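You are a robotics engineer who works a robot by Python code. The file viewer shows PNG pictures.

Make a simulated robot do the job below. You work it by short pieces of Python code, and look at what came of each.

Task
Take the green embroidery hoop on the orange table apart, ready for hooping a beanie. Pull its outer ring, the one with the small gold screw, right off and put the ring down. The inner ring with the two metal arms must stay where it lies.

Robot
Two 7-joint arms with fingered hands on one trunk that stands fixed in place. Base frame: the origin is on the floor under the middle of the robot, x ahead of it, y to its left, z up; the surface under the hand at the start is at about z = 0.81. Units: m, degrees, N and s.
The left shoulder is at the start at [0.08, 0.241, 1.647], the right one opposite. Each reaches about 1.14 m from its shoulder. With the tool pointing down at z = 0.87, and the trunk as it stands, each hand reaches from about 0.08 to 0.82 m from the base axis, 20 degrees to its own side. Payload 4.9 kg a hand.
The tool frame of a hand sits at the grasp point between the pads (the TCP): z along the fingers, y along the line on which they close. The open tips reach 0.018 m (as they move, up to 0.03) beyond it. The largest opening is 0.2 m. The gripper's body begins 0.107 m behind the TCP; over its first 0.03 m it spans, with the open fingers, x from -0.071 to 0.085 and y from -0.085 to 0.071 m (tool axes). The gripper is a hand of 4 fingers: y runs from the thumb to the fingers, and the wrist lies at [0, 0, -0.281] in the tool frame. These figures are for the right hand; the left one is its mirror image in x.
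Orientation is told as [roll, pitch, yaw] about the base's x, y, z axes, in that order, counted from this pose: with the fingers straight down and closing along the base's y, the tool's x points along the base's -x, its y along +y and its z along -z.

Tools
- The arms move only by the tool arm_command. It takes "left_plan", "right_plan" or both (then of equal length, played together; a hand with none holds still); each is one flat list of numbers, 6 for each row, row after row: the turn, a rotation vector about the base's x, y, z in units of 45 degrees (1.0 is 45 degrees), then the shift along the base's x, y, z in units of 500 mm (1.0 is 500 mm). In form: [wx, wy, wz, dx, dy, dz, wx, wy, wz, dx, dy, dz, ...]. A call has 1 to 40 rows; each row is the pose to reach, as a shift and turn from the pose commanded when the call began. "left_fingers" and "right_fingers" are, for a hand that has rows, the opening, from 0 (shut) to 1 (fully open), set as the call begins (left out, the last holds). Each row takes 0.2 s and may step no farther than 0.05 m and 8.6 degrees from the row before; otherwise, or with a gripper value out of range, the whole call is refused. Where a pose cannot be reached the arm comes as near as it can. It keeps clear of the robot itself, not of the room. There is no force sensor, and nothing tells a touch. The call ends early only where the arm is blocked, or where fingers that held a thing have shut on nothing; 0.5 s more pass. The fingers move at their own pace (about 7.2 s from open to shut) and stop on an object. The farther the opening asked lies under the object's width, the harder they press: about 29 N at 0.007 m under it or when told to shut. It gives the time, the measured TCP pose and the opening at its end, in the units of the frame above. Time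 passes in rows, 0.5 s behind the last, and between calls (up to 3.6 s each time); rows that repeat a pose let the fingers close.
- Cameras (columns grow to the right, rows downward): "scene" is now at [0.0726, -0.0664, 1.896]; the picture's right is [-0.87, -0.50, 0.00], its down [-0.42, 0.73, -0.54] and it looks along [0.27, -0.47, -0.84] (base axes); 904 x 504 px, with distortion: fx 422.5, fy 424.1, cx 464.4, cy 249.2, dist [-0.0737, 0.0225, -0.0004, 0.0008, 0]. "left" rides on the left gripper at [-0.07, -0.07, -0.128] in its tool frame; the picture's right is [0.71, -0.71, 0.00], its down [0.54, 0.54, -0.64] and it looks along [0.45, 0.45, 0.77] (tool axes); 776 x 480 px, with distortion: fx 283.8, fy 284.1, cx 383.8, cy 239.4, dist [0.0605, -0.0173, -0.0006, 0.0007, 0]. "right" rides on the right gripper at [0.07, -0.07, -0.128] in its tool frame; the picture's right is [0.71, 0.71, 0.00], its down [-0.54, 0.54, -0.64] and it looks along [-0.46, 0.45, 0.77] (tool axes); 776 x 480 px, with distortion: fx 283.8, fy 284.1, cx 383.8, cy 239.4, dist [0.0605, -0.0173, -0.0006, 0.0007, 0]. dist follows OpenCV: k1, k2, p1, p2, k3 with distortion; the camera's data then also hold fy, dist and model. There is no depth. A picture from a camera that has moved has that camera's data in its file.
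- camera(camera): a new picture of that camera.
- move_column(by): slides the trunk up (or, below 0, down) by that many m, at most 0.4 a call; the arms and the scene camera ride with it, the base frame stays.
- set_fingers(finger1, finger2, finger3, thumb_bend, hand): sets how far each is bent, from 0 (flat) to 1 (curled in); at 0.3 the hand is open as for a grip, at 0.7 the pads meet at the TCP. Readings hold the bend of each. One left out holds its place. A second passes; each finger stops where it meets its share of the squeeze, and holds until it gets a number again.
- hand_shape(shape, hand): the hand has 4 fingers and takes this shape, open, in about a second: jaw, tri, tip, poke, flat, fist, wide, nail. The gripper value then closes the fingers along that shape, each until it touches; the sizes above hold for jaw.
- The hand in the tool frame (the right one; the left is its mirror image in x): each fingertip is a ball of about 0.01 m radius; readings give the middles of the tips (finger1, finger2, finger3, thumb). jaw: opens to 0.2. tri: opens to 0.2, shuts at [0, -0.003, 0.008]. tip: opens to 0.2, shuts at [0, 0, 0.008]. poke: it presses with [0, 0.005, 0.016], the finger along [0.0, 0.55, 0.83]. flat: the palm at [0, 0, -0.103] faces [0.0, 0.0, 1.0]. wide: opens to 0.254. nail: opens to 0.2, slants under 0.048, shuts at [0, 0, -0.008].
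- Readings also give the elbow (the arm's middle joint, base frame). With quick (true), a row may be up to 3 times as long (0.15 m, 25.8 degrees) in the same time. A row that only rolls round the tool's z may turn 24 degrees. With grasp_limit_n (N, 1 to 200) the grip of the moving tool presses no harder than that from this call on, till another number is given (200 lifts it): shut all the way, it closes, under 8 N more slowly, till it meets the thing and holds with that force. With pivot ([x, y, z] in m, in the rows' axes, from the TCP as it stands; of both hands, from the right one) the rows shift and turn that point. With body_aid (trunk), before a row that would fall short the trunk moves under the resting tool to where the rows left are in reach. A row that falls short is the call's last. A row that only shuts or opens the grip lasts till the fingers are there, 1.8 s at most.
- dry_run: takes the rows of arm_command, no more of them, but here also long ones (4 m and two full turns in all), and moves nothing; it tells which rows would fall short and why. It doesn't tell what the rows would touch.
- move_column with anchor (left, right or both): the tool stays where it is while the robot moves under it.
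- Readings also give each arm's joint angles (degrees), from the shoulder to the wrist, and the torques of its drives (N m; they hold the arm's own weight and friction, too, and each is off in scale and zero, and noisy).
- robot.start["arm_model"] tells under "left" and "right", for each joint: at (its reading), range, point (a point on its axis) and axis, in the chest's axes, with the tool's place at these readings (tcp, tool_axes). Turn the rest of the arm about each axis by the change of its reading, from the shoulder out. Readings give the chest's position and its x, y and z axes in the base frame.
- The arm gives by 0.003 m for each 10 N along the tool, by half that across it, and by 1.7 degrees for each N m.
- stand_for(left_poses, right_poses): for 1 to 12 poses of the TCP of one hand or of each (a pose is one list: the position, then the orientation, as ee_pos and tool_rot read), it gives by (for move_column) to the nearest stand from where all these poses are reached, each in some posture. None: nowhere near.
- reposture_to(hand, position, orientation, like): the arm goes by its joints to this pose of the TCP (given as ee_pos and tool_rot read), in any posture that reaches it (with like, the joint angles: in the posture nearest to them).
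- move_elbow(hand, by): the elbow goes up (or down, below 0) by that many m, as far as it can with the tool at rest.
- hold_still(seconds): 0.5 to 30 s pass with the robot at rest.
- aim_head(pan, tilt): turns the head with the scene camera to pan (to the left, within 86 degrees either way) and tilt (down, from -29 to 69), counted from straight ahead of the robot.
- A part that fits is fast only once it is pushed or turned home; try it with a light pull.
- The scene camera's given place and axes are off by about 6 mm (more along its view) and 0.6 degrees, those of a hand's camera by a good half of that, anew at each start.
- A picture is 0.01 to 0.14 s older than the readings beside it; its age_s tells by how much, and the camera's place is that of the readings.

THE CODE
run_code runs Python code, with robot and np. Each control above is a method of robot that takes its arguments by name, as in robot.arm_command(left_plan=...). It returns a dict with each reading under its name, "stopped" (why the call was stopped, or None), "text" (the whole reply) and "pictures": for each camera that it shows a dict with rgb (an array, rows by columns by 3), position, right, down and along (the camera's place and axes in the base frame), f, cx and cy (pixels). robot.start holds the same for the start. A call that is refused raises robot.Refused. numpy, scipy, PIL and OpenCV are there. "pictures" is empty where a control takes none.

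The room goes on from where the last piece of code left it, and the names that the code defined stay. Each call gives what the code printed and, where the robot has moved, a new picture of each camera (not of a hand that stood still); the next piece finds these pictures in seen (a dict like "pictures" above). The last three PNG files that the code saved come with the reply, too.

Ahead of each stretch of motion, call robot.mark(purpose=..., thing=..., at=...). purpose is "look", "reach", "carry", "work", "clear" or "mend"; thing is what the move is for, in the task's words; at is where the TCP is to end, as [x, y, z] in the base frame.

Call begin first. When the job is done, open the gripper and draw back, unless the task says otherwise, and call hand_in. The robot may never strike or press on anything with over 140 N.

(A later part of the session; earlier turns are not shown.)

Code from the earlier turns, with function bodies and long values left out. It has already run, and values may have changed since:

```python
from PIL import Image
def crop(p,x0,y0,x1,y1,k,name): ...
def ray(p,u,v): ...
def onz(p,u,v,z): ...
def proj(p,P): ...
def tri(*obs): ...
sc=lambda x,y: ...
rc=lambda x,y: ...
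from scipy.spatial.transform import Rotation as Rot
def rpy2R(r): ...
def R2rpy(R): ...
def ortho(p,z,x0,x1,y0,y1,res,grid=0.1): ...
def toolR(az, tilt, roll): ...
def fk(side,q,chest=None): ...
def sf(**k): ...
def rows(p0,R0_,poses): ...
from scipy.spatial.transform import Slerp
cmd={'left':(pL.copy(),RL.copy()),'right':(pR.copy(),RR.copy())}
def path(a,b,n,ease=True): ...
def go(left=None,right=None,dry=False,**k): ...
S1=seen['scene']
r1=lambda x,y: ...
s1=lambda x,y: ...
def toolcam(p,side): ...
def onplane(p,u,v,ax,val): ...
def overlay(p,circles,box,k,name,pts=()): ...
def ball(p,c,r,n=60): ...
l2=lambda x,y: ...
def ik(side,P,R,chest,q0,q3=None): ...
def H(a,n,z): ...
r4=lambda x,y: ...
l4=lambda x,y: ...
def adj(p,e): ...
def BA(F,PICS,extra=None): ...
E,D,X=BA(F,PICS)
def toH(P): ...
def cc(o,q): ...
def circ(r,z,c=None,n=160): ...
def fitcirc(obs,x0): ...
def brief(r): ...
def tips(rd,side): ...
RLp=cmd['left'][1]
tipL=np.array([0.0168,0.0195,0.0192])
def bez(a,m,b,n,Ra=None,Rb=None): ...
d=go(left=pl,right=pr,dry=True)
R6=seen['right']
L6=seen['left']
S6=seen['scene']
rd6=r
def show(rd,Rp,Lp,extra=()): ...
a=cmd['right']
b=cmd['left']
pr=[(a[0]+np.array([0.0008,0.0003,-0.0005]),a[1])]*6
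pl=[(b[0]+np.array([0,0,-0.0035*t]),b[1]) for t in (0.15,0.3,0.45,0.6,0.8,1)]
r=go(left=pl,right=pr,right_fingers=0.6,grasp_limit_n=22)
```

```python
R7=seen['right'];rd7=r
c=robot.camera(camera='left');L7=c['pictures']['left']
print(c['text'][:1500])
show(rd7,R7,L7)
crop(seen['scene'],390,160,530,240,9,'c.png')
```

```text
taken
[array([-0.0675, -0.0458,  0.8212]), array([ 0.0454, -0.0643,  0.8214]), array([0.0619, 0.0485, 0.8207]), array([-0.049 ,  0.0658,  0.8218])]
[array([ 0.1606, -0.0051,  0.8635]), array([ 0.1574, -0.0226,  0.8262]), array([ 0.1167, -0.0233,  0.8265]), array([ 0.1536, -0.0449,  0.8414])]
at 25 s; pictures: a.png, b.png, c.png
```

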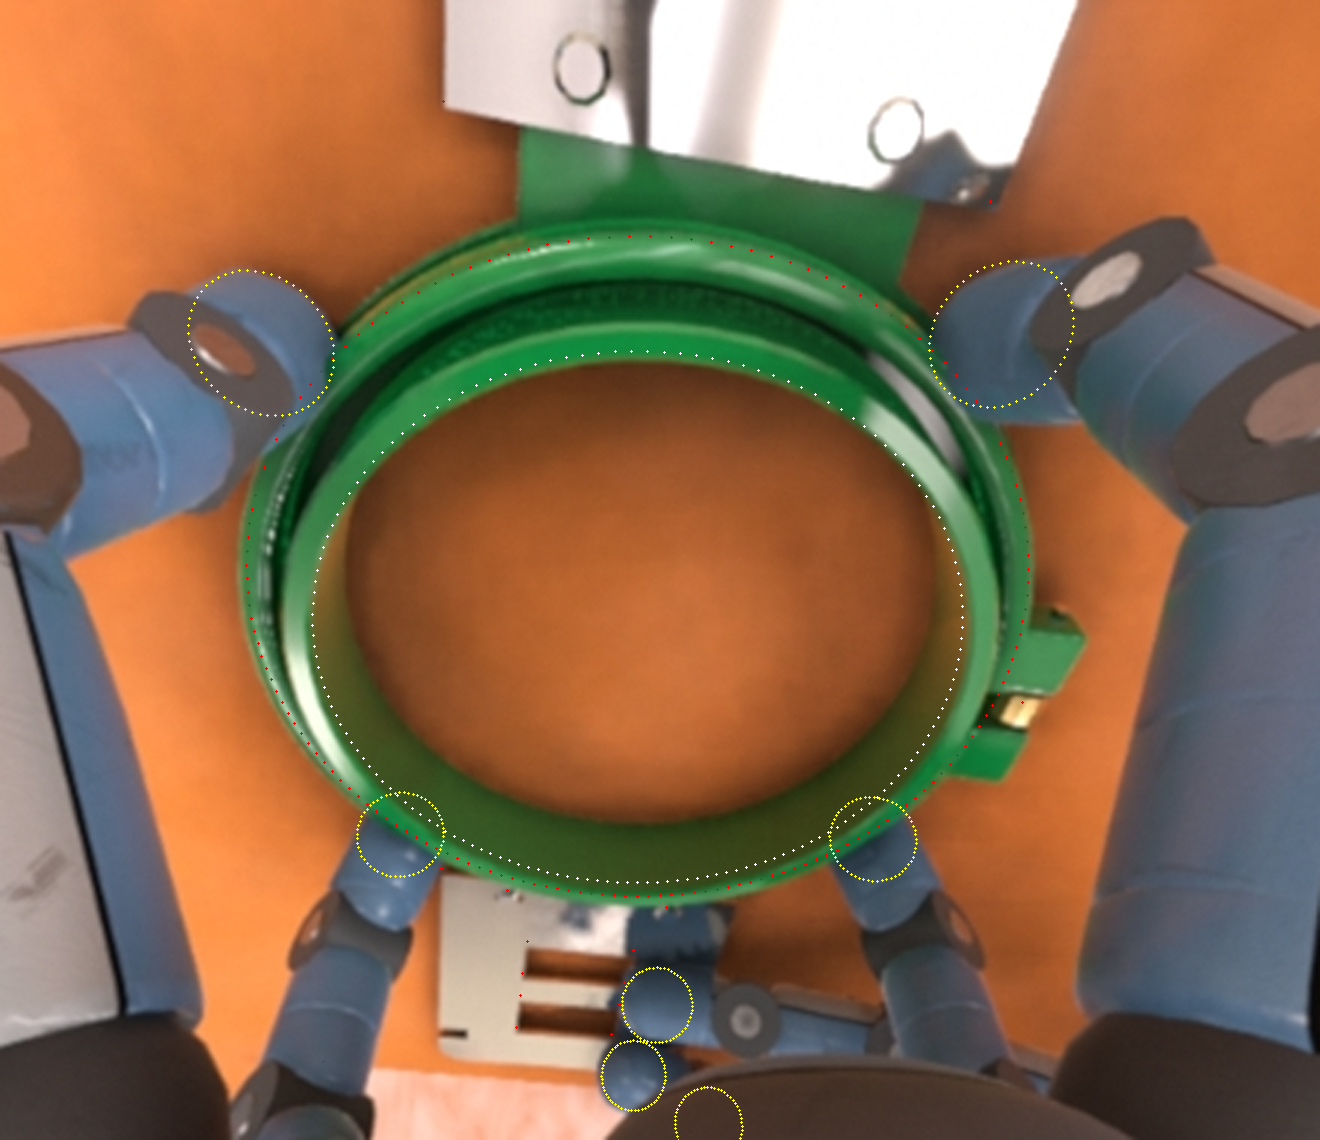

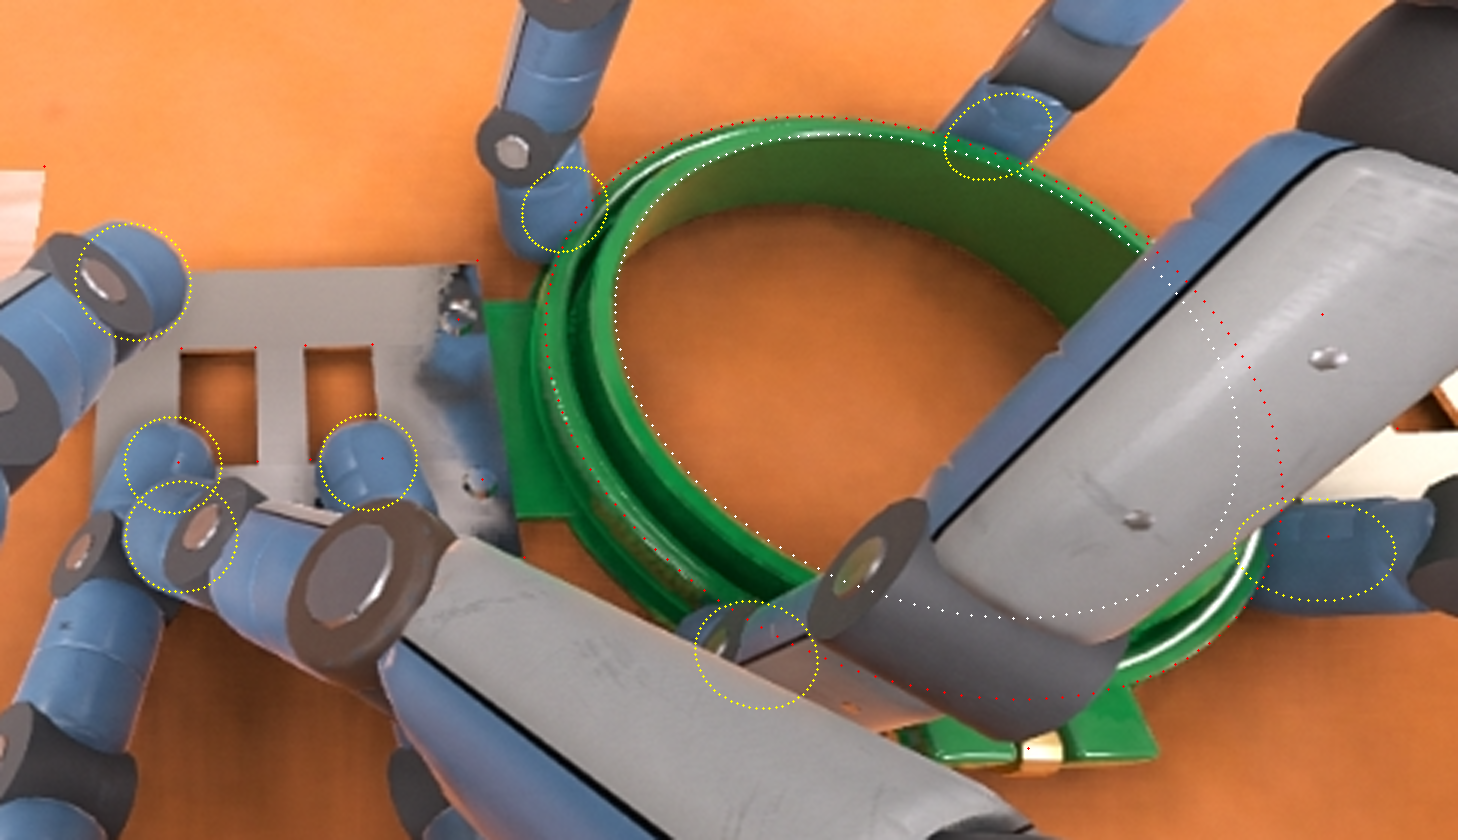

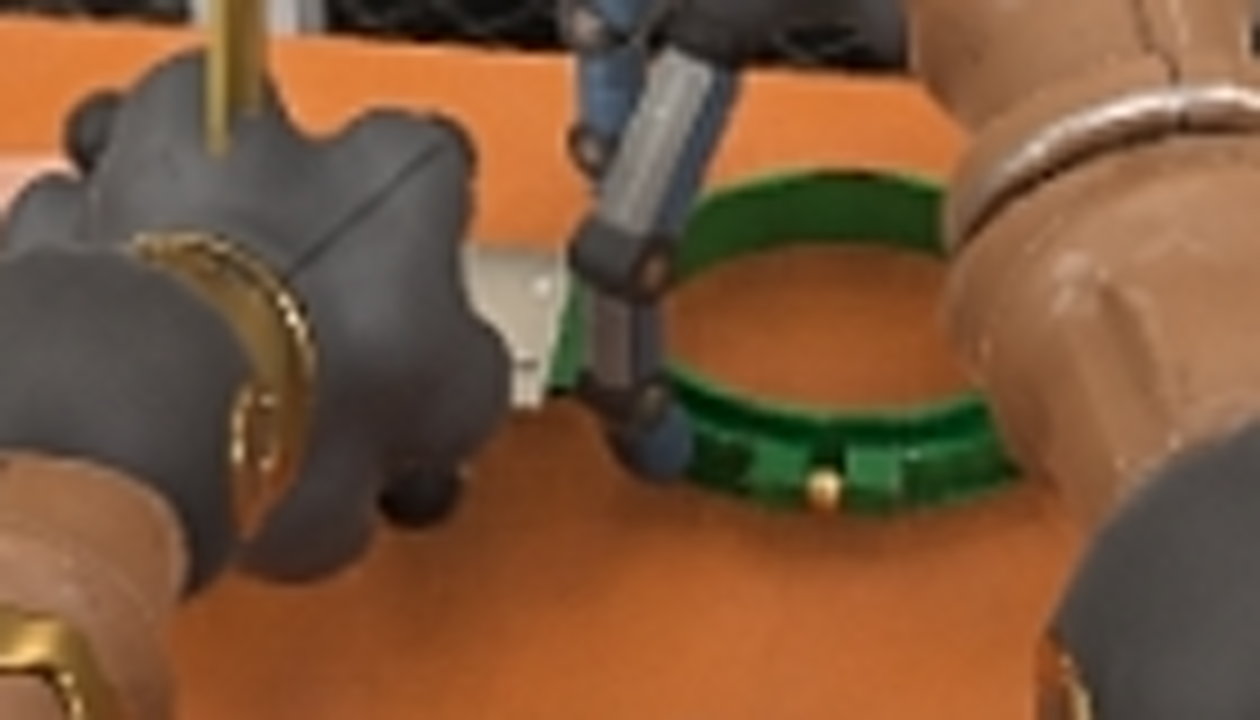

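```python
robot.mark(purpose='work',thing='outer ring of the green embroidery hoop',at=[0.8195,-0.620,0.865])
a=cmd['right'];b=cmd['left']
pr=[(a[0]+np.array([0,0,z]),a[1]) for z in (0.0005,0.002,0.004,0.0065,0.009,0.012)]
pl=[(b[0]+np.array([0,0,-0.0025*t]),b[1]) for t in (0.5,1,1,1,1,1)]
r=go(left=pl,right=pr);brief(r);rd8=r
R8=robot.camera(camera='right')['pictures']['right'];L8=robot.camera(camera='left')['pictures']['left'];S8=robot.camera(camera='scene')['pictures']['scene']
show(rd8,R8,L8);crop(S8,390,160,530,240,9,'c.png')
```

```text
t: 27.4
left_ee_pos: [0.8871, -0.4999, 0.8549]
left_tool_rot: [-58.4, -40.3, 24.8]
left_opening: 0.1953
left_bend: [0.58, 0.57, 0.58, 0.82]
left_fingertips: [[-0.0315, 0.0052, 0.0183], [0.0011, 0.0307, 0.0192], [0.0284, 0.0029, 0.0193], [-0.0002, 0.0239, -0.0089]]
left_joint angles: [-41.2, 63.4, -4.1, 31.1, 4.1, -27.7, 134.6]
left_joint torques: [-0.08, 37.73, 0.64, 8.79, 0.02, -0.45, -0.02]
left_elbow: [0.392, -0.0367, 0.9786]
right_ee_pos: [0.8198, -0.6209, 0.8381]
right_tool_rot: [-0.2, -0.2, 12.0]
right_opening: 0.1392
right_bend: [0.42, 0.42, 0.42, 0.42]
right_fingertips: [[0.0815, -0.0003, 0.0083], [0.0007, 0.0792, 0.0078], [-0.0796, -0.0012, 0.0081], [0.0003, -0.0815, 0.0074]]
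right_joint angles: [29.2, 66.7, -5.3, 46.1, 5.3, -112.1, -127.0]
right_joint torques: [-0.64, 31.21, 1.99, 14.94, -0.05, 0.32, 0.17]
right_elbow: [0.4536, -0.4462, 1.0038]
trunk travel left (down, up): [-0.16, 0.68]
chest position: [0.0056, -0.0035, 1.1431]
[array([-0.066 , -0.0467,  0.8295]), array([ 0.0461, -0.0633,  0.83  ]), array([0.0636, 0.049 , 0.8303]), array([-0.0482,  0.0668,  0.831 ])]
[array([ 0.1603, -0.0048,  0.8646]), array([ 0.1557, -0.0205,  0.8266]), array([ 0.1167, -0.0213,  0.8269]), array([ 0.1524, -0.044 ,  0.8431])]
at 27 s; pictures: scene, right, a.png, b.png, c.png
```

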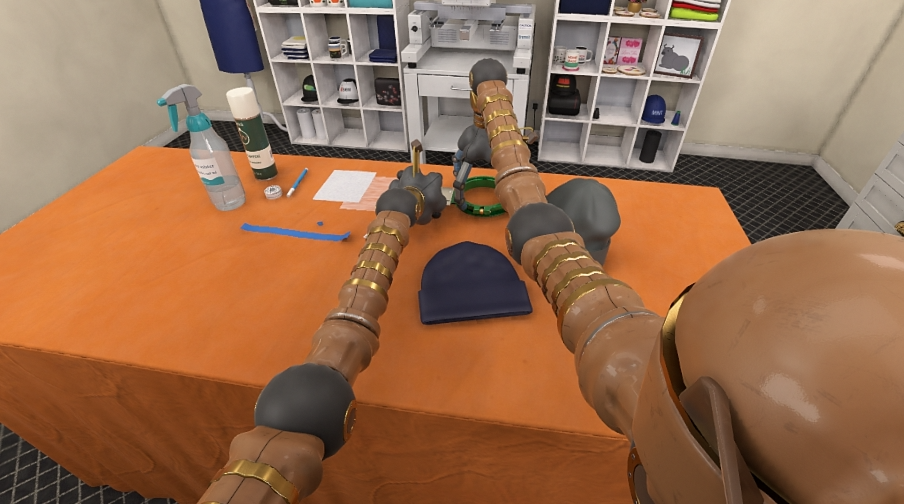

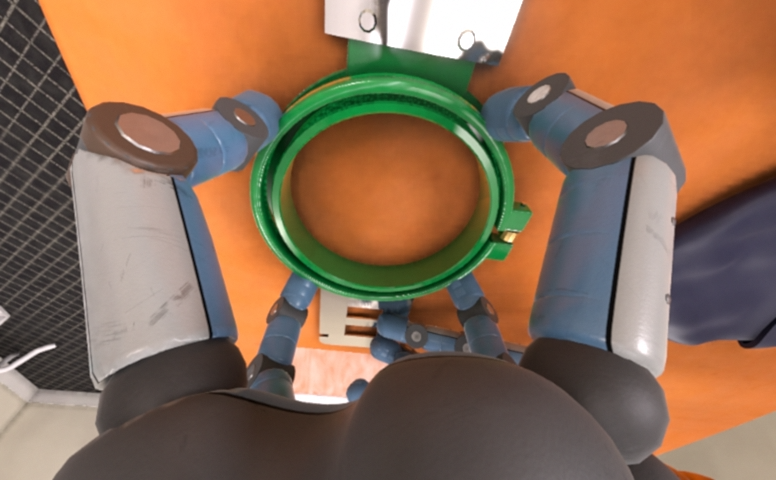

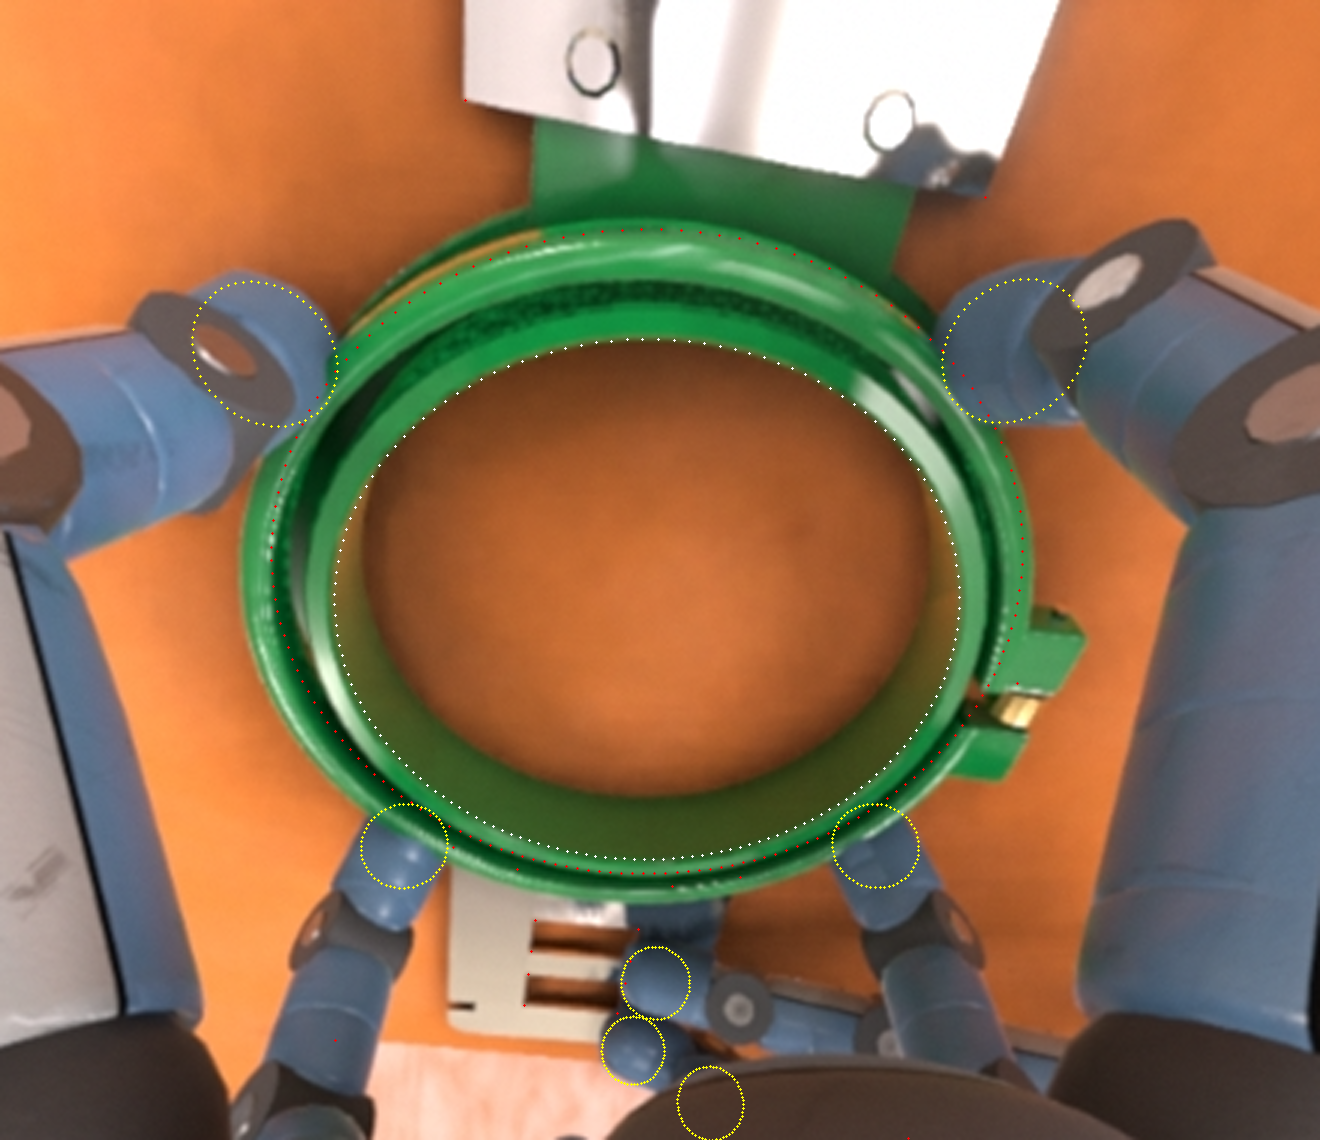

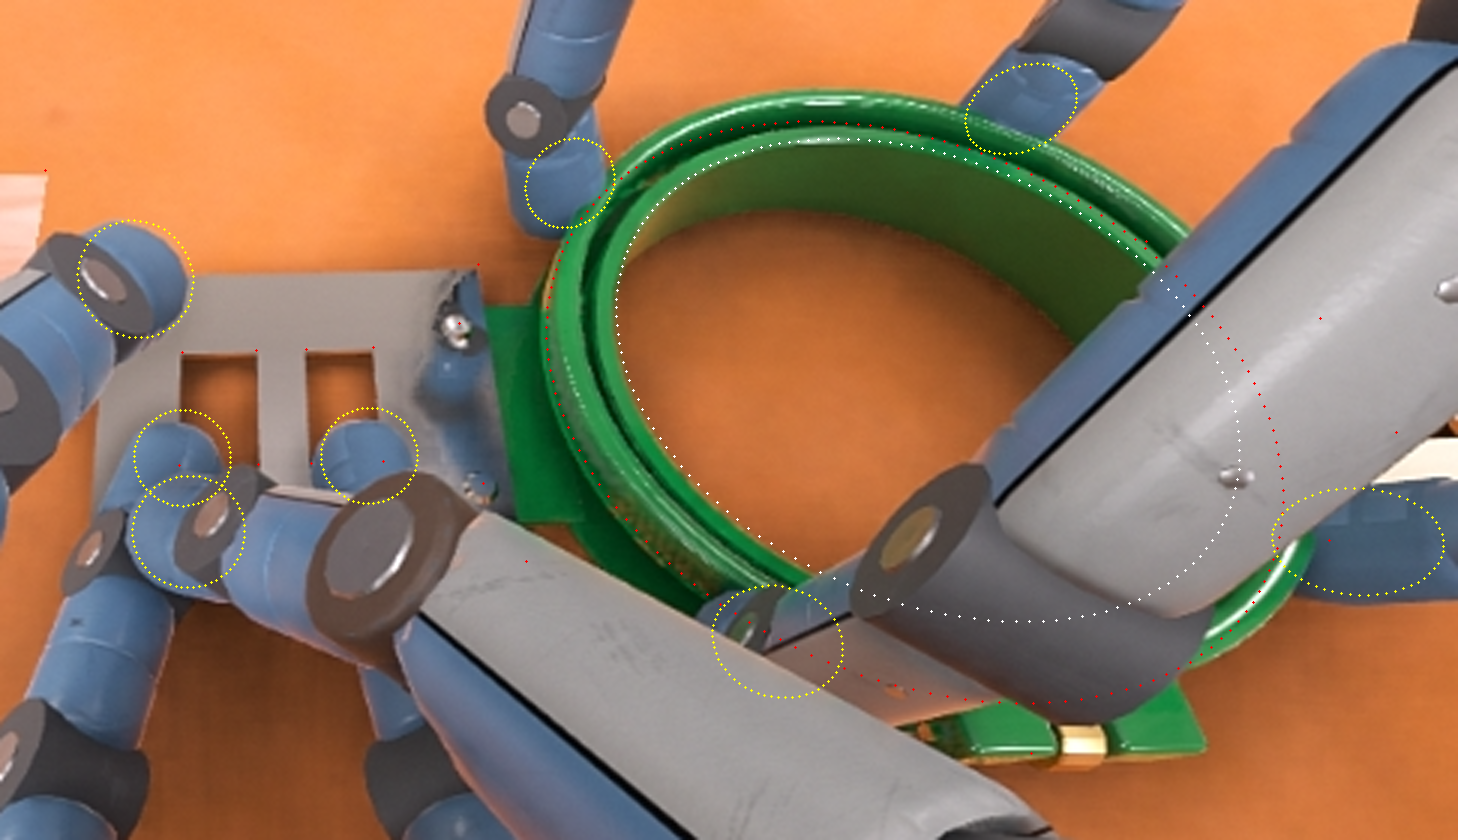

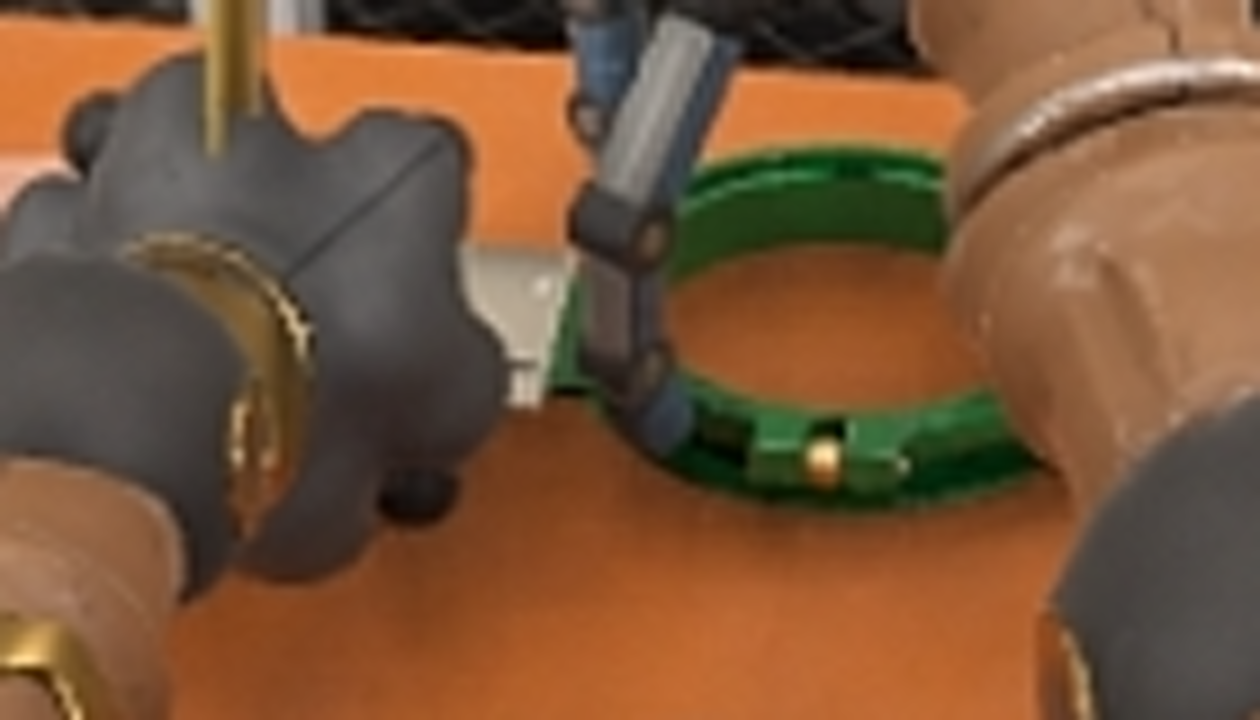

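```python
a=cmd['right']
pr=[(a[0]+np.array([0,0,z]),a[1]) for z in (0.003,0.007,0.012,0.017,0.022,0.025)]
r=go(right=pr);brief(r);rd9=r
R9=robot.camera(camera='right')['pictures']['right'];L9=robot.camera(camera='left')['pictures']['left'];S9=robot.camera(camera='scene')['pictures']['scene']
show(rd9,R9,L9)
Image.fromarray(np.hstack([ortho(S1,0.808,0.25,1.25,-0.6,0.2,0.00125),ortho(S9,0.808,0.25,1.25,-0.6,0.2,0.00125)])).save('c.png')
```

```text
t: 29.1
left_ee_pos: [0.8866, -0.4994, 0.855]
left_tool_rot: [-58.4, -40.1, 24.7]
left_opening: 0.1953
left_bend: [0.57, 0.57, 0.58, 0.81]
left_fingertips: [[-0.0315, 0.0052, 0.0183], [0.0006, 0.0345, 0.019], [0.0309, 0.0043, 0.0187], [0.0003, 0.0257, -0.0097]]
left_joint angles: [-41.1, 63.5, -4.1, 31.1, 4.5, -27.9, 134.3]
left_joint torques: [-0.43, 35.99, 0.58, 8.48, 0.12, -0.61, -0.09]
left_elbow: [0.3932, -0.0398, 0.9801]
right_ee_pos: [0.8208, -0.6204, 0.8647]
right_tool_rot: [-0.2, -0.3, 12.0]
right_opening: 0.1394
right_bend: [0.42, 0.42, 0.42, 0.42]
right_fingertips: [[0.0815, -0.0003, 0.0083], [0.0007, 0.0792, 0.0078], [-0.0796, -0.0012, 0.0081], [0.0003, -0.0815, 0.0074]]
right_joint angles: [29.1, 68.5, -5.4, 46.1, 5.5, -113.8, -126.9]
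right_joint torques: [0.26, 31.19, 1.86, 15.48, 0.0, 0.32, 0.0]
right_elbow: [0.4592, -0.4474, 1.0191]
trunk travel left (down, up): [-0.16, 0.68]
chest position: [0.0056, -0.0027, 1.1432]
[array([-0.065 , -0.0463,  0.856 ]), array([ 0.0472, -0.0629,  0.8566]), array([0.0647, 0.0494, 0.857 ]), array([-0.0472,  0.0672,  0.8576])]
[array([ 0.1604, -0.0054,  0.8646]), array([ 0.1586, -0.0222,  0.8245]), array([ 0.1159, -0.0238,  0.8248]), array([ 0.1534, -0.0461,  0.842 ])]
at 29 s; pictures: scene, right, a.png, b.png, c.png
```

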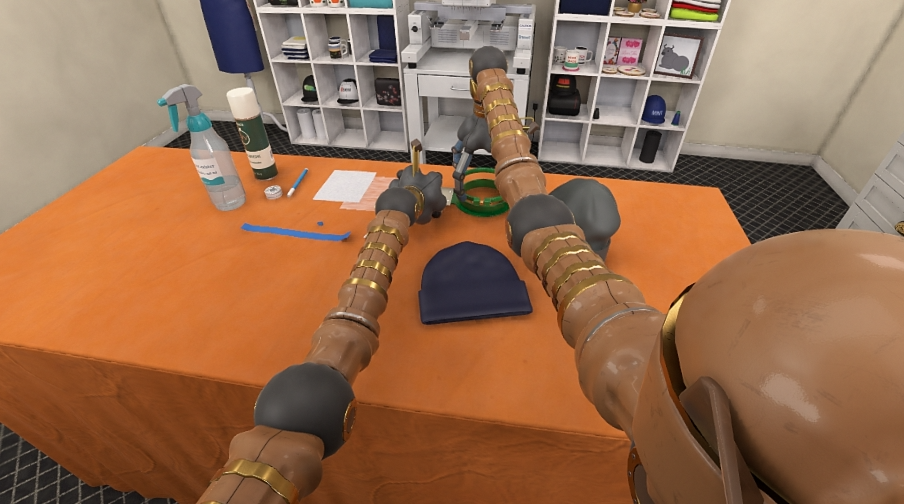

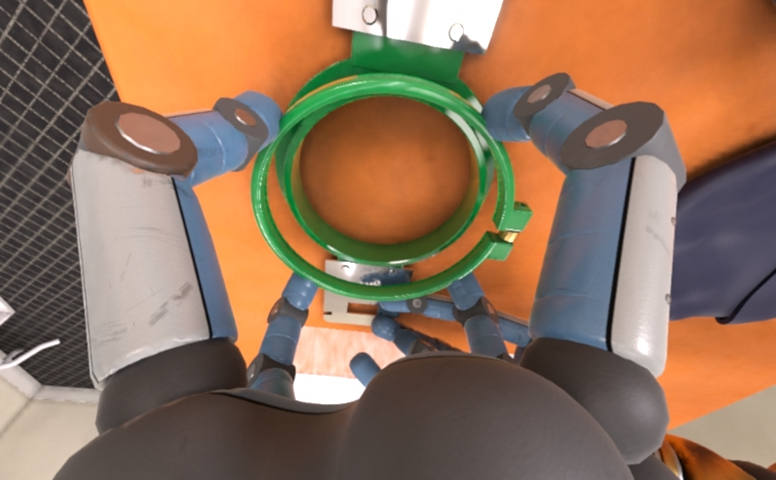

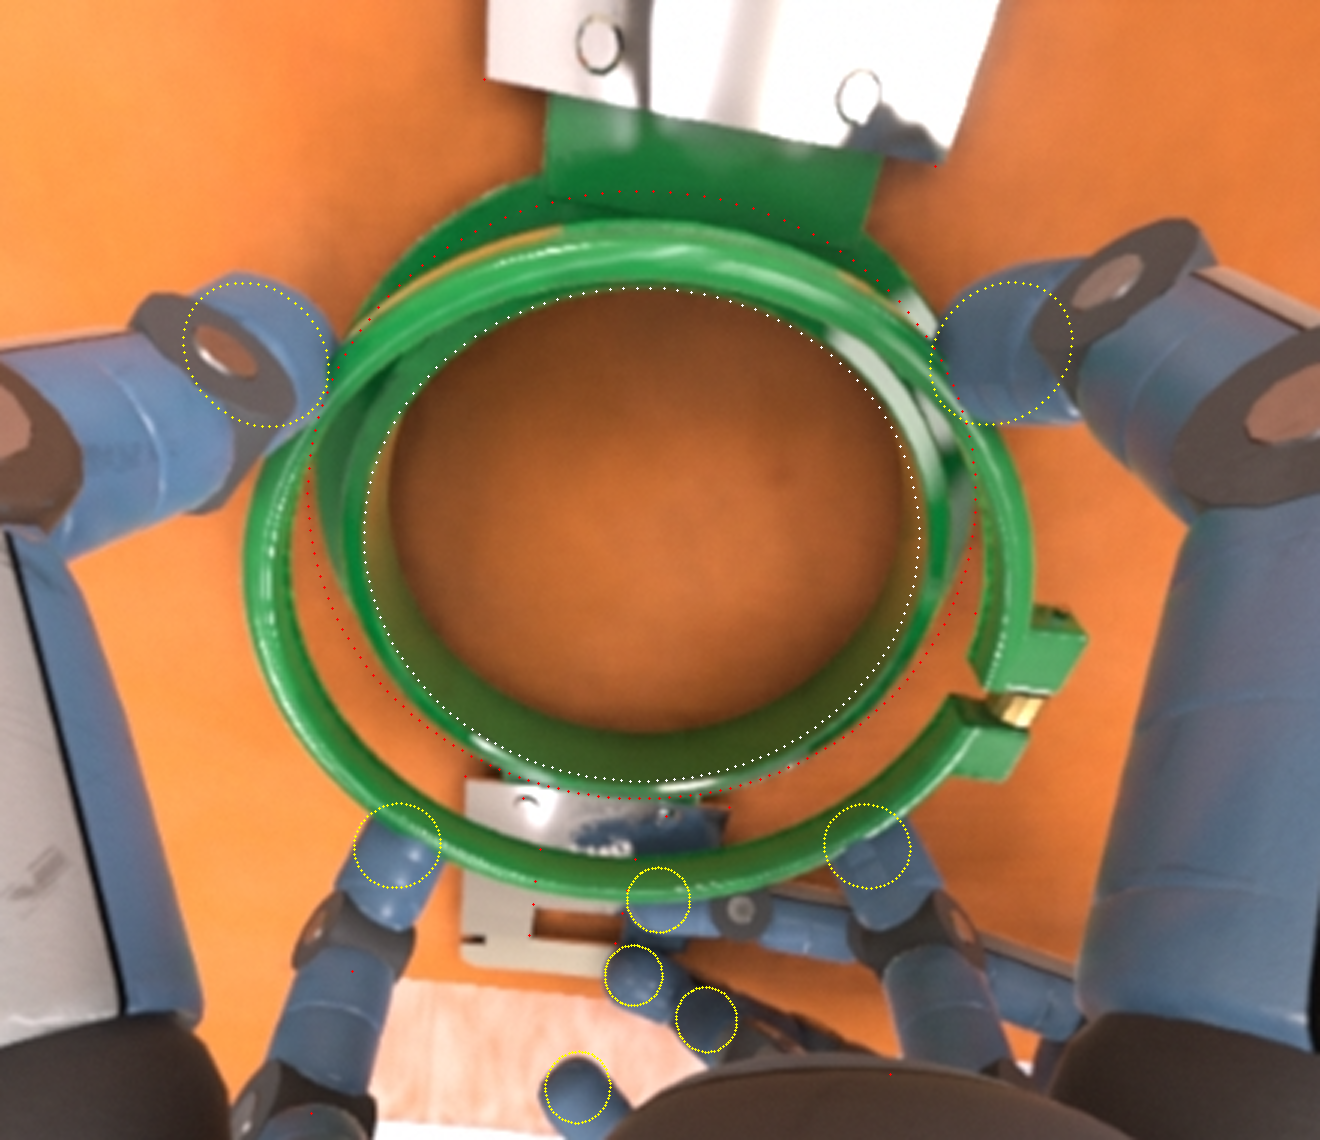

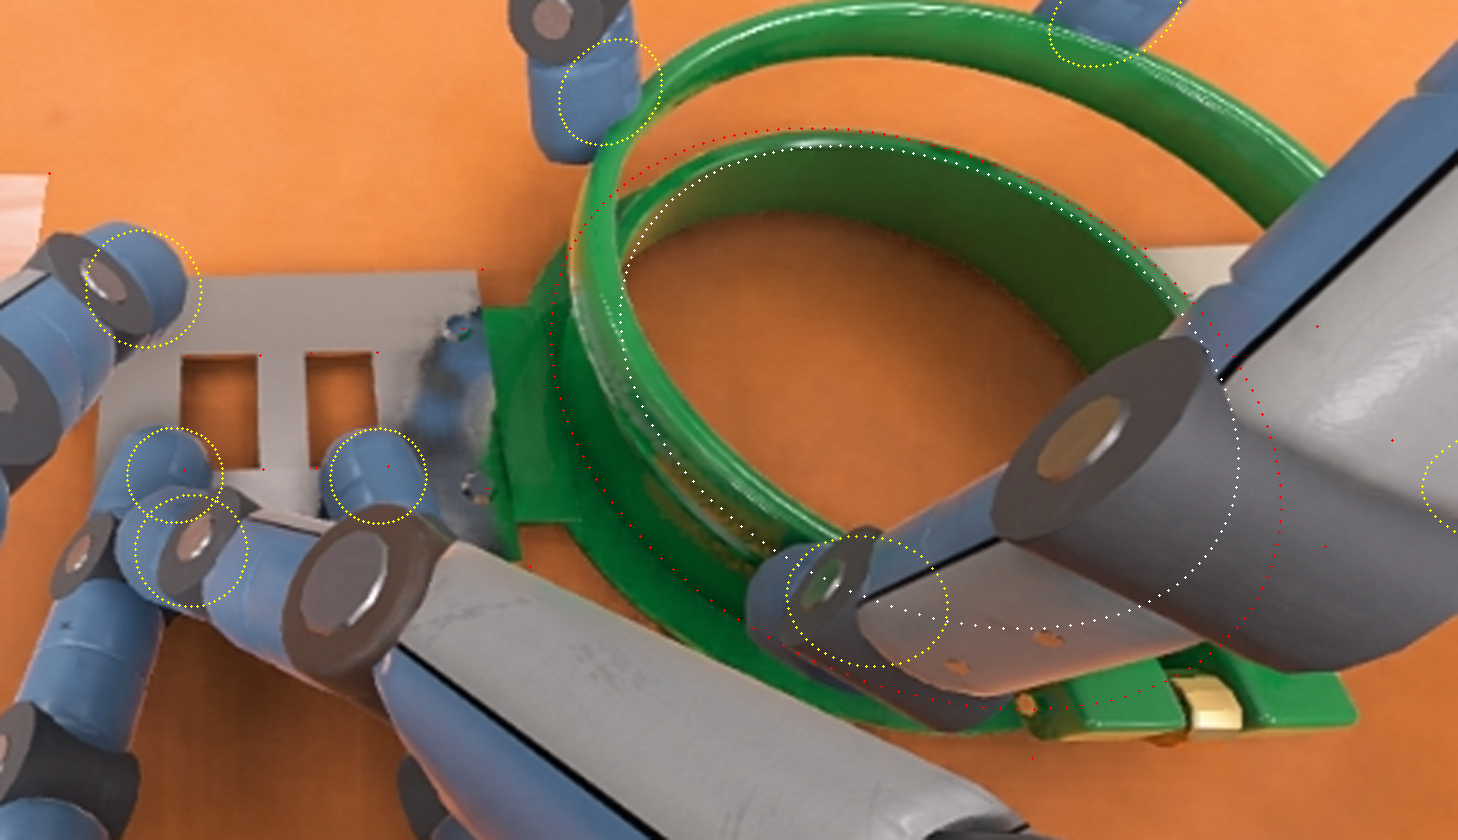

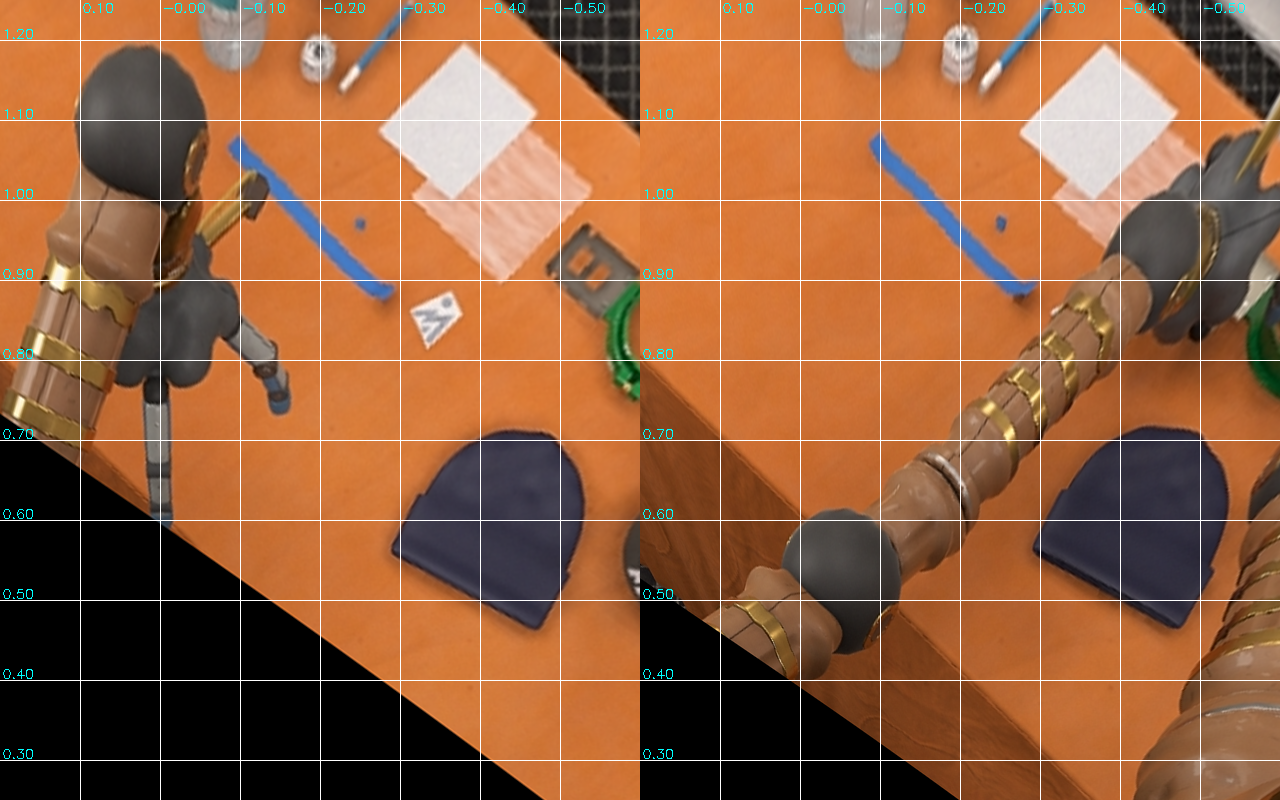

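```python
qR=rd9['right_joint angles'];qL=rd9['left_joint angles']
for cz in (1.28,1.32,1.35):
    for P in ([0.82,-0.62,0.865],[0.82,-0.5,0.90],[0.81,-0.35,0.90],[0.795,-0.2,0.87],[0.79,-0.16,0.85],[0.79,-0.16,0.827]):
        q,e,el=ik('right',np.array(P),rpy2R([0,0,12]),[0.0056,-0.003,cz],qR);print(cz,P,q.round(1),round(e,1),el)
```

```text
1.28 [0.82, -0.62, 0.865] [  28.8   63.1   -5.4   37.     4.9 -100.  -127.5] 0.0 [ 0.448  -0.4389  1.1147]
1.28 [0.82, -0.5, 0.9] [  21.9   54.7   -5.4   58.8    4.8 -113.3 -118.8] 0.0 [ 0.4424 -0.3823  1.0553]
1.28 [0.81, -0.35, 0.9] [  11.6   48.    -5.4   72.     4.6 -119.8 -107.6] 0.0 [ 0.4334 -0.3095  1.0113]
1.28 [0.795, -0.2, 0.87] [  -0.    43.4   -5.4   76.3    4.3 -119.5  -95.9] 0.0 [ 0.4172 -0.2371  0.9833]
1.28 [0.79, -0.16, 0.85] [  -3.3   42.1   -5.4   75.8    4.1 -117.6  -92.8] 0.0 [ 0.4096 -0.2185  0.9758]
1.28 [0.79, -0.16, 0.827] [  -3.3   40.9   -5.4   74.5    3.9 -115.2  -92.9] 0.0 [ 0.4034 -0.2188  0.9691]
1.32 [0.82, -0.62, 0.865] [  28.6   62.7   -5.4   32.3    4.8  -94.9 -127.7] 0.0 [ 0.4477 -0.4371  1.1518]
1.32 [0.82, -0.5, 0.9] [  21.8   52.8   -5.4   56.8    4.6 -109.4 -119. ] 0.0 [ 0.4355 -0.3791  1.0825]
1.32 [0.81, -0.35, 0.9] [  11.5   45.7   -5.4   70.3    4.3 -115.9 -107.9] 0.0 [ 0.423  -0.3072  1.0375]
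1.32 [0.795, -0.2, 0.87] [  -0.1   41.3   -5.4   74.3    3.9 -115.4  -96.2] 0.0 [ 0.4061 -0.2369  1.0111]
1.32 [0.79, -0.16, 0.85] [  -3.3   40.1   -5.4   73.4    3.8 -113.4  -93. ] 0.0 [ 0.3991 -0.2189  1.0047]
1.32 [0.79, -0.16, 0.827] [  -3.3   39.2   -5.4   71.8    3.6 -110.8  -93.2] 0.0 [ 0.3939 -0.219   0.9995]
1.35 [0.82, -0.62, 0.865] [  28.4   63.4   -5.4   26.7    4.8  -90.  -127.9] 0.0 [ 0.4502 -0.4364  1.1867]
1.35 [0.82, -0.5, 0.9] [  21.7   51.6   -5.4   54.8    4.4 -106.2 -119.1] 0.0 [ 0.4311 -0.3769  1.1049]
1.35 [0.81, -0.35, 0.9] [  11.5   44.3   -5.4   68.7    4.1 -112.8 -108. ] 0.0 [ 0.4159 -0.3055  1.0588]
1.35 [0.795, -0.2, 0.87] [  -0.1   39.9   -5.4   72.4    3.7 -112.1  -96.3] 0.0 [ 0.3987 -0.2367  1.0336]
1.35 [0.79, -0.16, 0.85] [  -3.4   38.9   -5.4   71.3    3.6 -110.   -93.2] 0.0 [ 0.3924 -0.219   1.0281]
1.35 [0.79, -0.16, 0.827] [  -3.4   38.1   -5.4   69.4    3.5 -107.4  -93.3] 0.0 [ 0.388  -0.219   1.0239]
at 29 s; pictures: none, as the robot has not moved
```

```python
robot.mark(purpose='clear',thing='inner ring with the two metal arms',at=[0.887,-0.499,1.053])
r=robot.move_column(by=0.20,anchor='right');brief(r);rd10=r
```

```text
t: 32.5
left_ee_pos: [0.8885, -0.5, 1.0488]
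left_tool_rot: [-57.8, -40.1, 24.3]
left_opening: 0.1953
left_bend: [0.58, 0.55, 0.59, 0.79]
left_fingertips: [[-0.0315, 0.0052, 0.0183], [0.0014, 0.0381, 0.0197], [0.0233, 0.004, 0.0174], [-0.0002, 0.0287, -0.0107]]
left_joint angles: [-41.0, 63.2, -4.9, 31.3, 4.3, -28.1, 135.0]
left_joint torques: [0.9, 47.36, 0.54, 15.59, 0.13, 2.0, -0.05]
left_elbow: [0.3933, -0.036, 1.1755]
right_ee_pos: [0.8222, -0.6208, 0.8624]
right_tool_rot: [-0.1, -0.2, 12.0]
right_opening: 0.1393
right_bend: [0.42, 0.42, 0.42, 0.42]
right_fingertips: [[0.0812, 0.0, 0.0086], [0.0007, 0.0792, 0.0078], [-0.0796, -0.0012, 0.0081], [0.0003, -0.0815, 0.0074]]
right_joint angles: [28.5, 60.6, -5.0, 33.9, 4.4, -93.9, -127.8]
right_joint torques: [0.21, 30.29, 1.55, 16.73, 0.06, 0.09, 0.11]
right_elbow: [0.4412, -0.4335, 1.1563]
trunk travel left (down, up): [-0.36, 0.48]
chest position: [0.0072, -0.0036, 1.342]
at 32 s; pictures: scene, left
```

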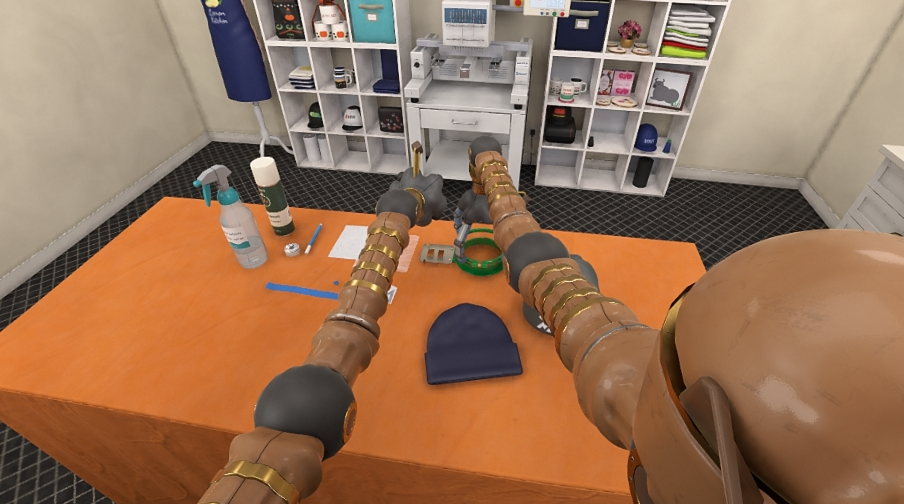

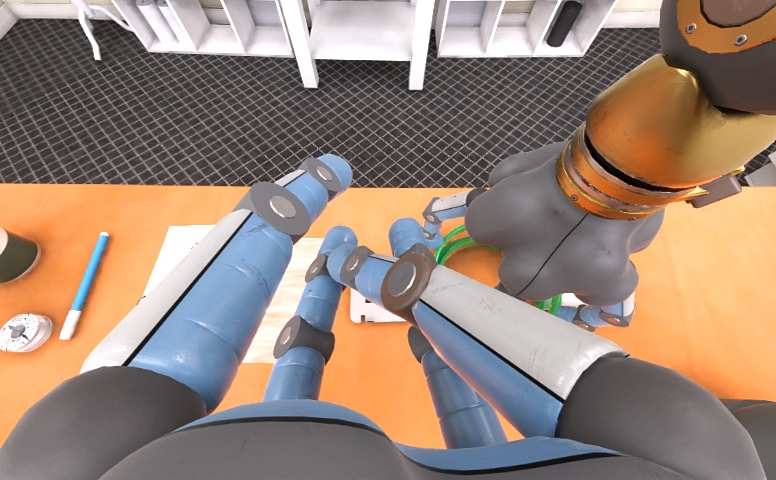

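```python
for sd in('left','right'):cmd[sd]=(np.array(rd10[sd+'_ee_pos']),rpy2R(rd10[sd+'_tool_rot']))
def bez3(P,n,Ra,Rb,delay=0,N=None):
    N=N or n+delay;out=[];sl=Slerp([0,1],Rot.from_matrix([Ra,Rb]));P=np.array(P,float)
    for i in range(1,N+1):
        t=np.clip((i-delay)/n,0,1);t=t*t*(3-2*t)
        out.append(((1-t)**3*P[0]+3*t*(1-t)**2*P[1]+3*t*t*(1-t)*P[2]+t**3*P[3],sl(t).as_matrix()))
    return out
G=np.array([0.785,-0.17,0.834])
pl=bez3([cmd['left'][0],[0.89,-0.27,1.06],[0.93,-0.05,1.08],[0.96,0.15,1.08]],22,cmd['left'][1],toolR(-6,66,-135))
pr=bez3([cmd['right'][0],[0.817,-0.60,0.90],[0.785,-0.17,0.915],G],22,cmd['right'][1],rpy2R([0,0,12]))
shl=np.array([0.08,0.241])
def segd(p,a,b):
    t=np.clip((p-a)@(b-a)/((b-a)@(b-a)),0,1);return np.linalg.norm(p-a-t*(b-a))
print([round(min(segd(b[0][:2],(a[0]-0.281*a[1][:,2])[:2],a[0][:2]),segd(b[0][:2],shl,(a[0]-0.281*a[1][:,2])[:2])),3) for a,b in zip(pl,pr)])
print(np.array([p for p,_ in pr]))
print(max(np.linalg.norm(np.diff([p for p,_ in pl],axis=0),axis=1)),max(np.linalg.norm(np.diff([p for p,_ in pr],axis=0),axis=1)))
print(go(left=pl,right=pr,dry=True))
```

```text
[np.float64(0.141), np.float64(0.15), np.float64(0.164), np.float64(0.18), np.float64(0.197), np.float64(0.213), np.float64(0.225), np.float64(0.235), np.float64(0.242), np.float64(0.247), np.float64(0.25), np.float64(0.253), np.float64(0.255), np.float64(0.259), np.float64(0.266), np.float64(0.275), np.float64(0.286), np.float64(0.3), np.float64(0.313), np.float64(0.325), np.float64(0.333), np.float64(0.337)]
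[[ 0.8221 -0.6204  0.8631]
 [ 0.8218 -0.6187  0.865 ]
 [ 0.8212 -0.6146  0.8679]
 [ 0.8203 -0.6066  0.8717]
 [ 0.8189 -0.5933  0.8759]
 [ 0.817  -0.5736  0.8803]
 [ 0.8147 -0.5471  0.8845]
 [ 0.8118 -0.514   0.8882]
 [ 0.8086 -0.4752  0.891 ]
 [ 0.8052 -0.4324  0.8926]
 [ 0.8016 -0.3876  0.8927]
 [ 0.7982 -0.3431  0.8911]
 [ 0.7949 -0.3011  0.8879]
 [ 0.7921 -0.2637  0.883 ]
 [ 0.7897 -0.2324  0.8767]
 [ 0.7878 -0.2079  0.8692]
 [ 0.7865 -0.1904  0.8611]
 [ 0.7857 -0.1792  0.853 ]
 [ 0.7852 -0.1732  0.8456]
 [ 0.7851 -0.1707  0.8395]
 [ 0.785  -0.17    0.8355]
 [ 0.785  -0.17    0.834 ]]
0.044985633080288405 0.04493758344856841
every row is in reach
left fingertips at the last pose, as now bent (base frame): [[0.985, 0.175, 1.091], [0.968, 0.177, 1.048], [0.964, 0.137, 1.056], [0.942, 0.173, 1.068]]
right fingertips at the last pose, as now bent (base frame): [[0.704, -0.187, 0.827], [0.766, -0.093, 0.827], [0.86, -0.155, 0.827], [0.8, -0.249, 0.827]]
at 32 s; pictures: scene
```

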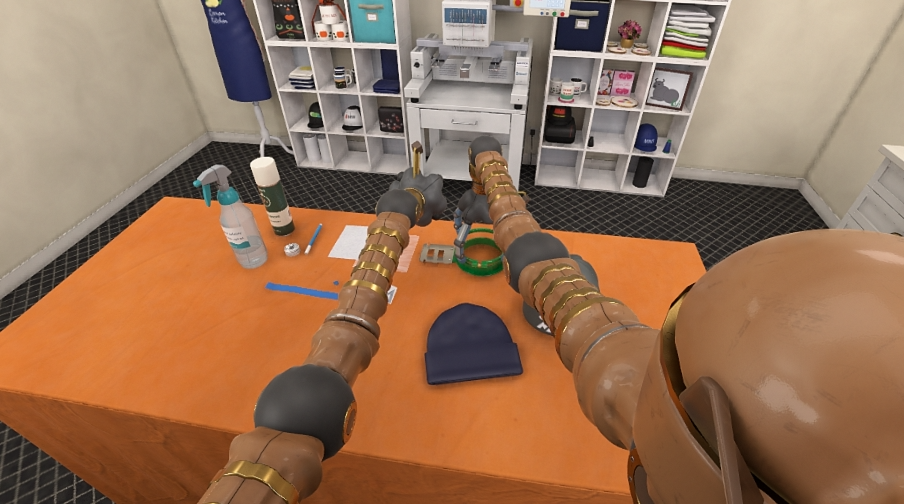

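```python
robot.mark(purpose='carry',thing='outer ring of the green embroidery hoop',at=[0.785,-0.17,0.827])
r=go(left=pl,right=pr);brief(r);rd11=r
```

```text
t: 38.0
left_ee_pos: [0.9574, 0.1506, 1.0816]
left_tool_rot: [-57.5, -40.7, 61.8]
left_opening: 0.1953
left_bend: [0.58, 0.56, 0.59, 0.78]
left_fingertips: [[-0.0315, 0.0052, 0.0183], [0.0005, 0.0369, 0.0189], [0.0233, 0.004, 0.0174], [-0.0001, 0.0281, -0.0095]]
left_joint angles: [-12.5, 31.5, 8.9, 96.4, -1.3, -61.3, 130.5]
left_joint torques: [0.49, 33.75, -0.84, 14.25, 0.26, 2.07, -0.01]
left_elbow: [0.3417, 0.1902, 0.9832]
right_ee_pos: [0.7832, -0.1697, 0.8346]
right_tool_rot: [-0.1, 0.0, 12.0]
right_opening: 0.1393
right_bend: [0.42, 0.42, 0.42, 0.42]
right_fingertips: [[0.0812, 0.0, 0.0086], [0.0003, 0.0803, 0.0083], [-0.0797, 0.0011, 0.0082], [-0.0003, -0.0802, 0.0077]]
right_joint angles: [1.1, 37.2, -11.4, 74.5, 7.2, -110.7, -91.3]
right_joint torques: [-0.58, 24.07, 2.87, 15.3, 0.0, 0.23, 0.05]
right_elbow: [0.3815, -0.2426, 1.0102]
trunk travel left (down, up): [-0.36, 0.48]
chest position: [0.0074, 0.0005, 1.3409]
at 38 s; pictures: scene, right, left
```

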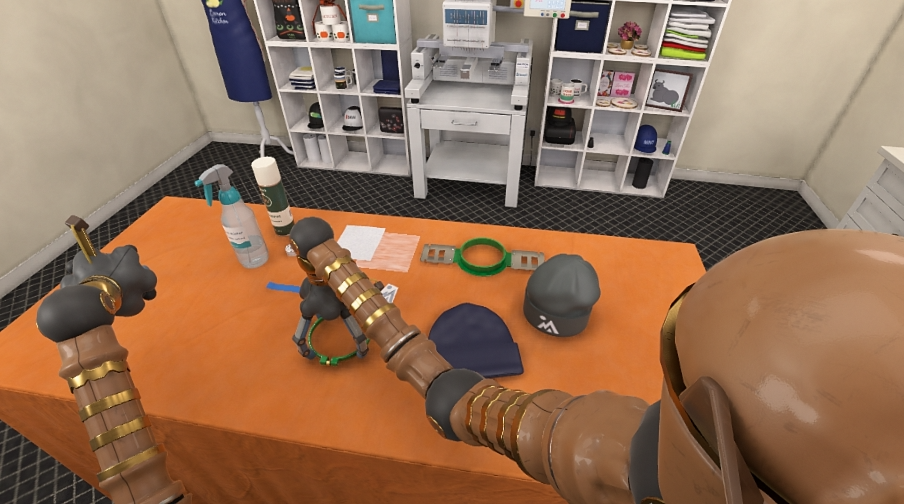

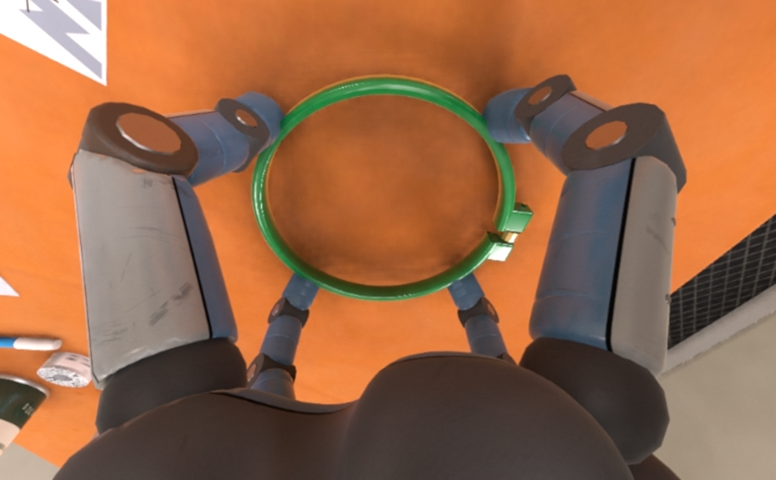

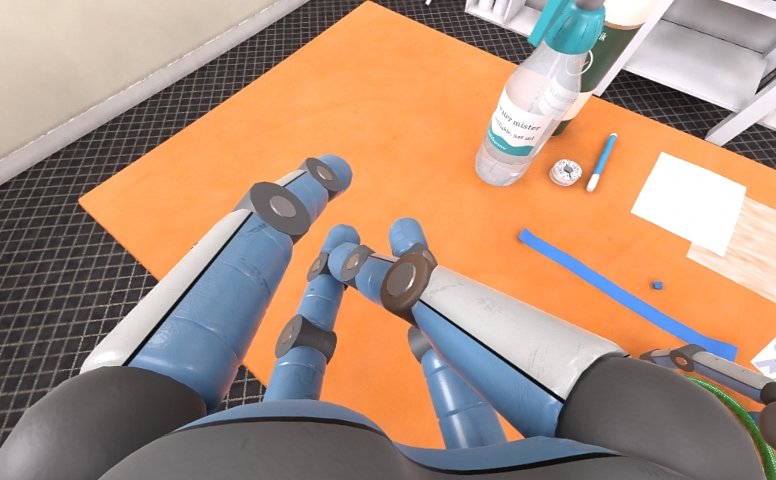

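```python
R11=seen['right']
a=cmd['right']
r=go(right=[(a[0]+np.array([0,0,-z]),a[1]) for z in (0.0035,0.0065,0.008)])
print(r['right_ee_pos'],r['right_joint torques'],r['right_opening'],r['stopped'])
robot.mark(purpose='clear',thing='outer ring of the green embroidery hoop',at=[0.785,-0.17,1.02])
a=cmd['right']
r=go(right=[a]*3,right_fingers=0.85)
print(r['right_ee_pos'],r['right_joint torques'],r['right_opening'],r['stopped'])
```

```text
[0.7826, -0.1701, 0.8286] [-1.11, 22.96, 2.21, 13.54, -0.18, -0.16, 0.07] 0.1398 None
[0.7827, -0.17, 0.8291] [-0.03, 22.85, 2.92, 14.07, -0.15, 0.19, 0.08] 0.1612 None
at 41 s; pictures: scene, right
```

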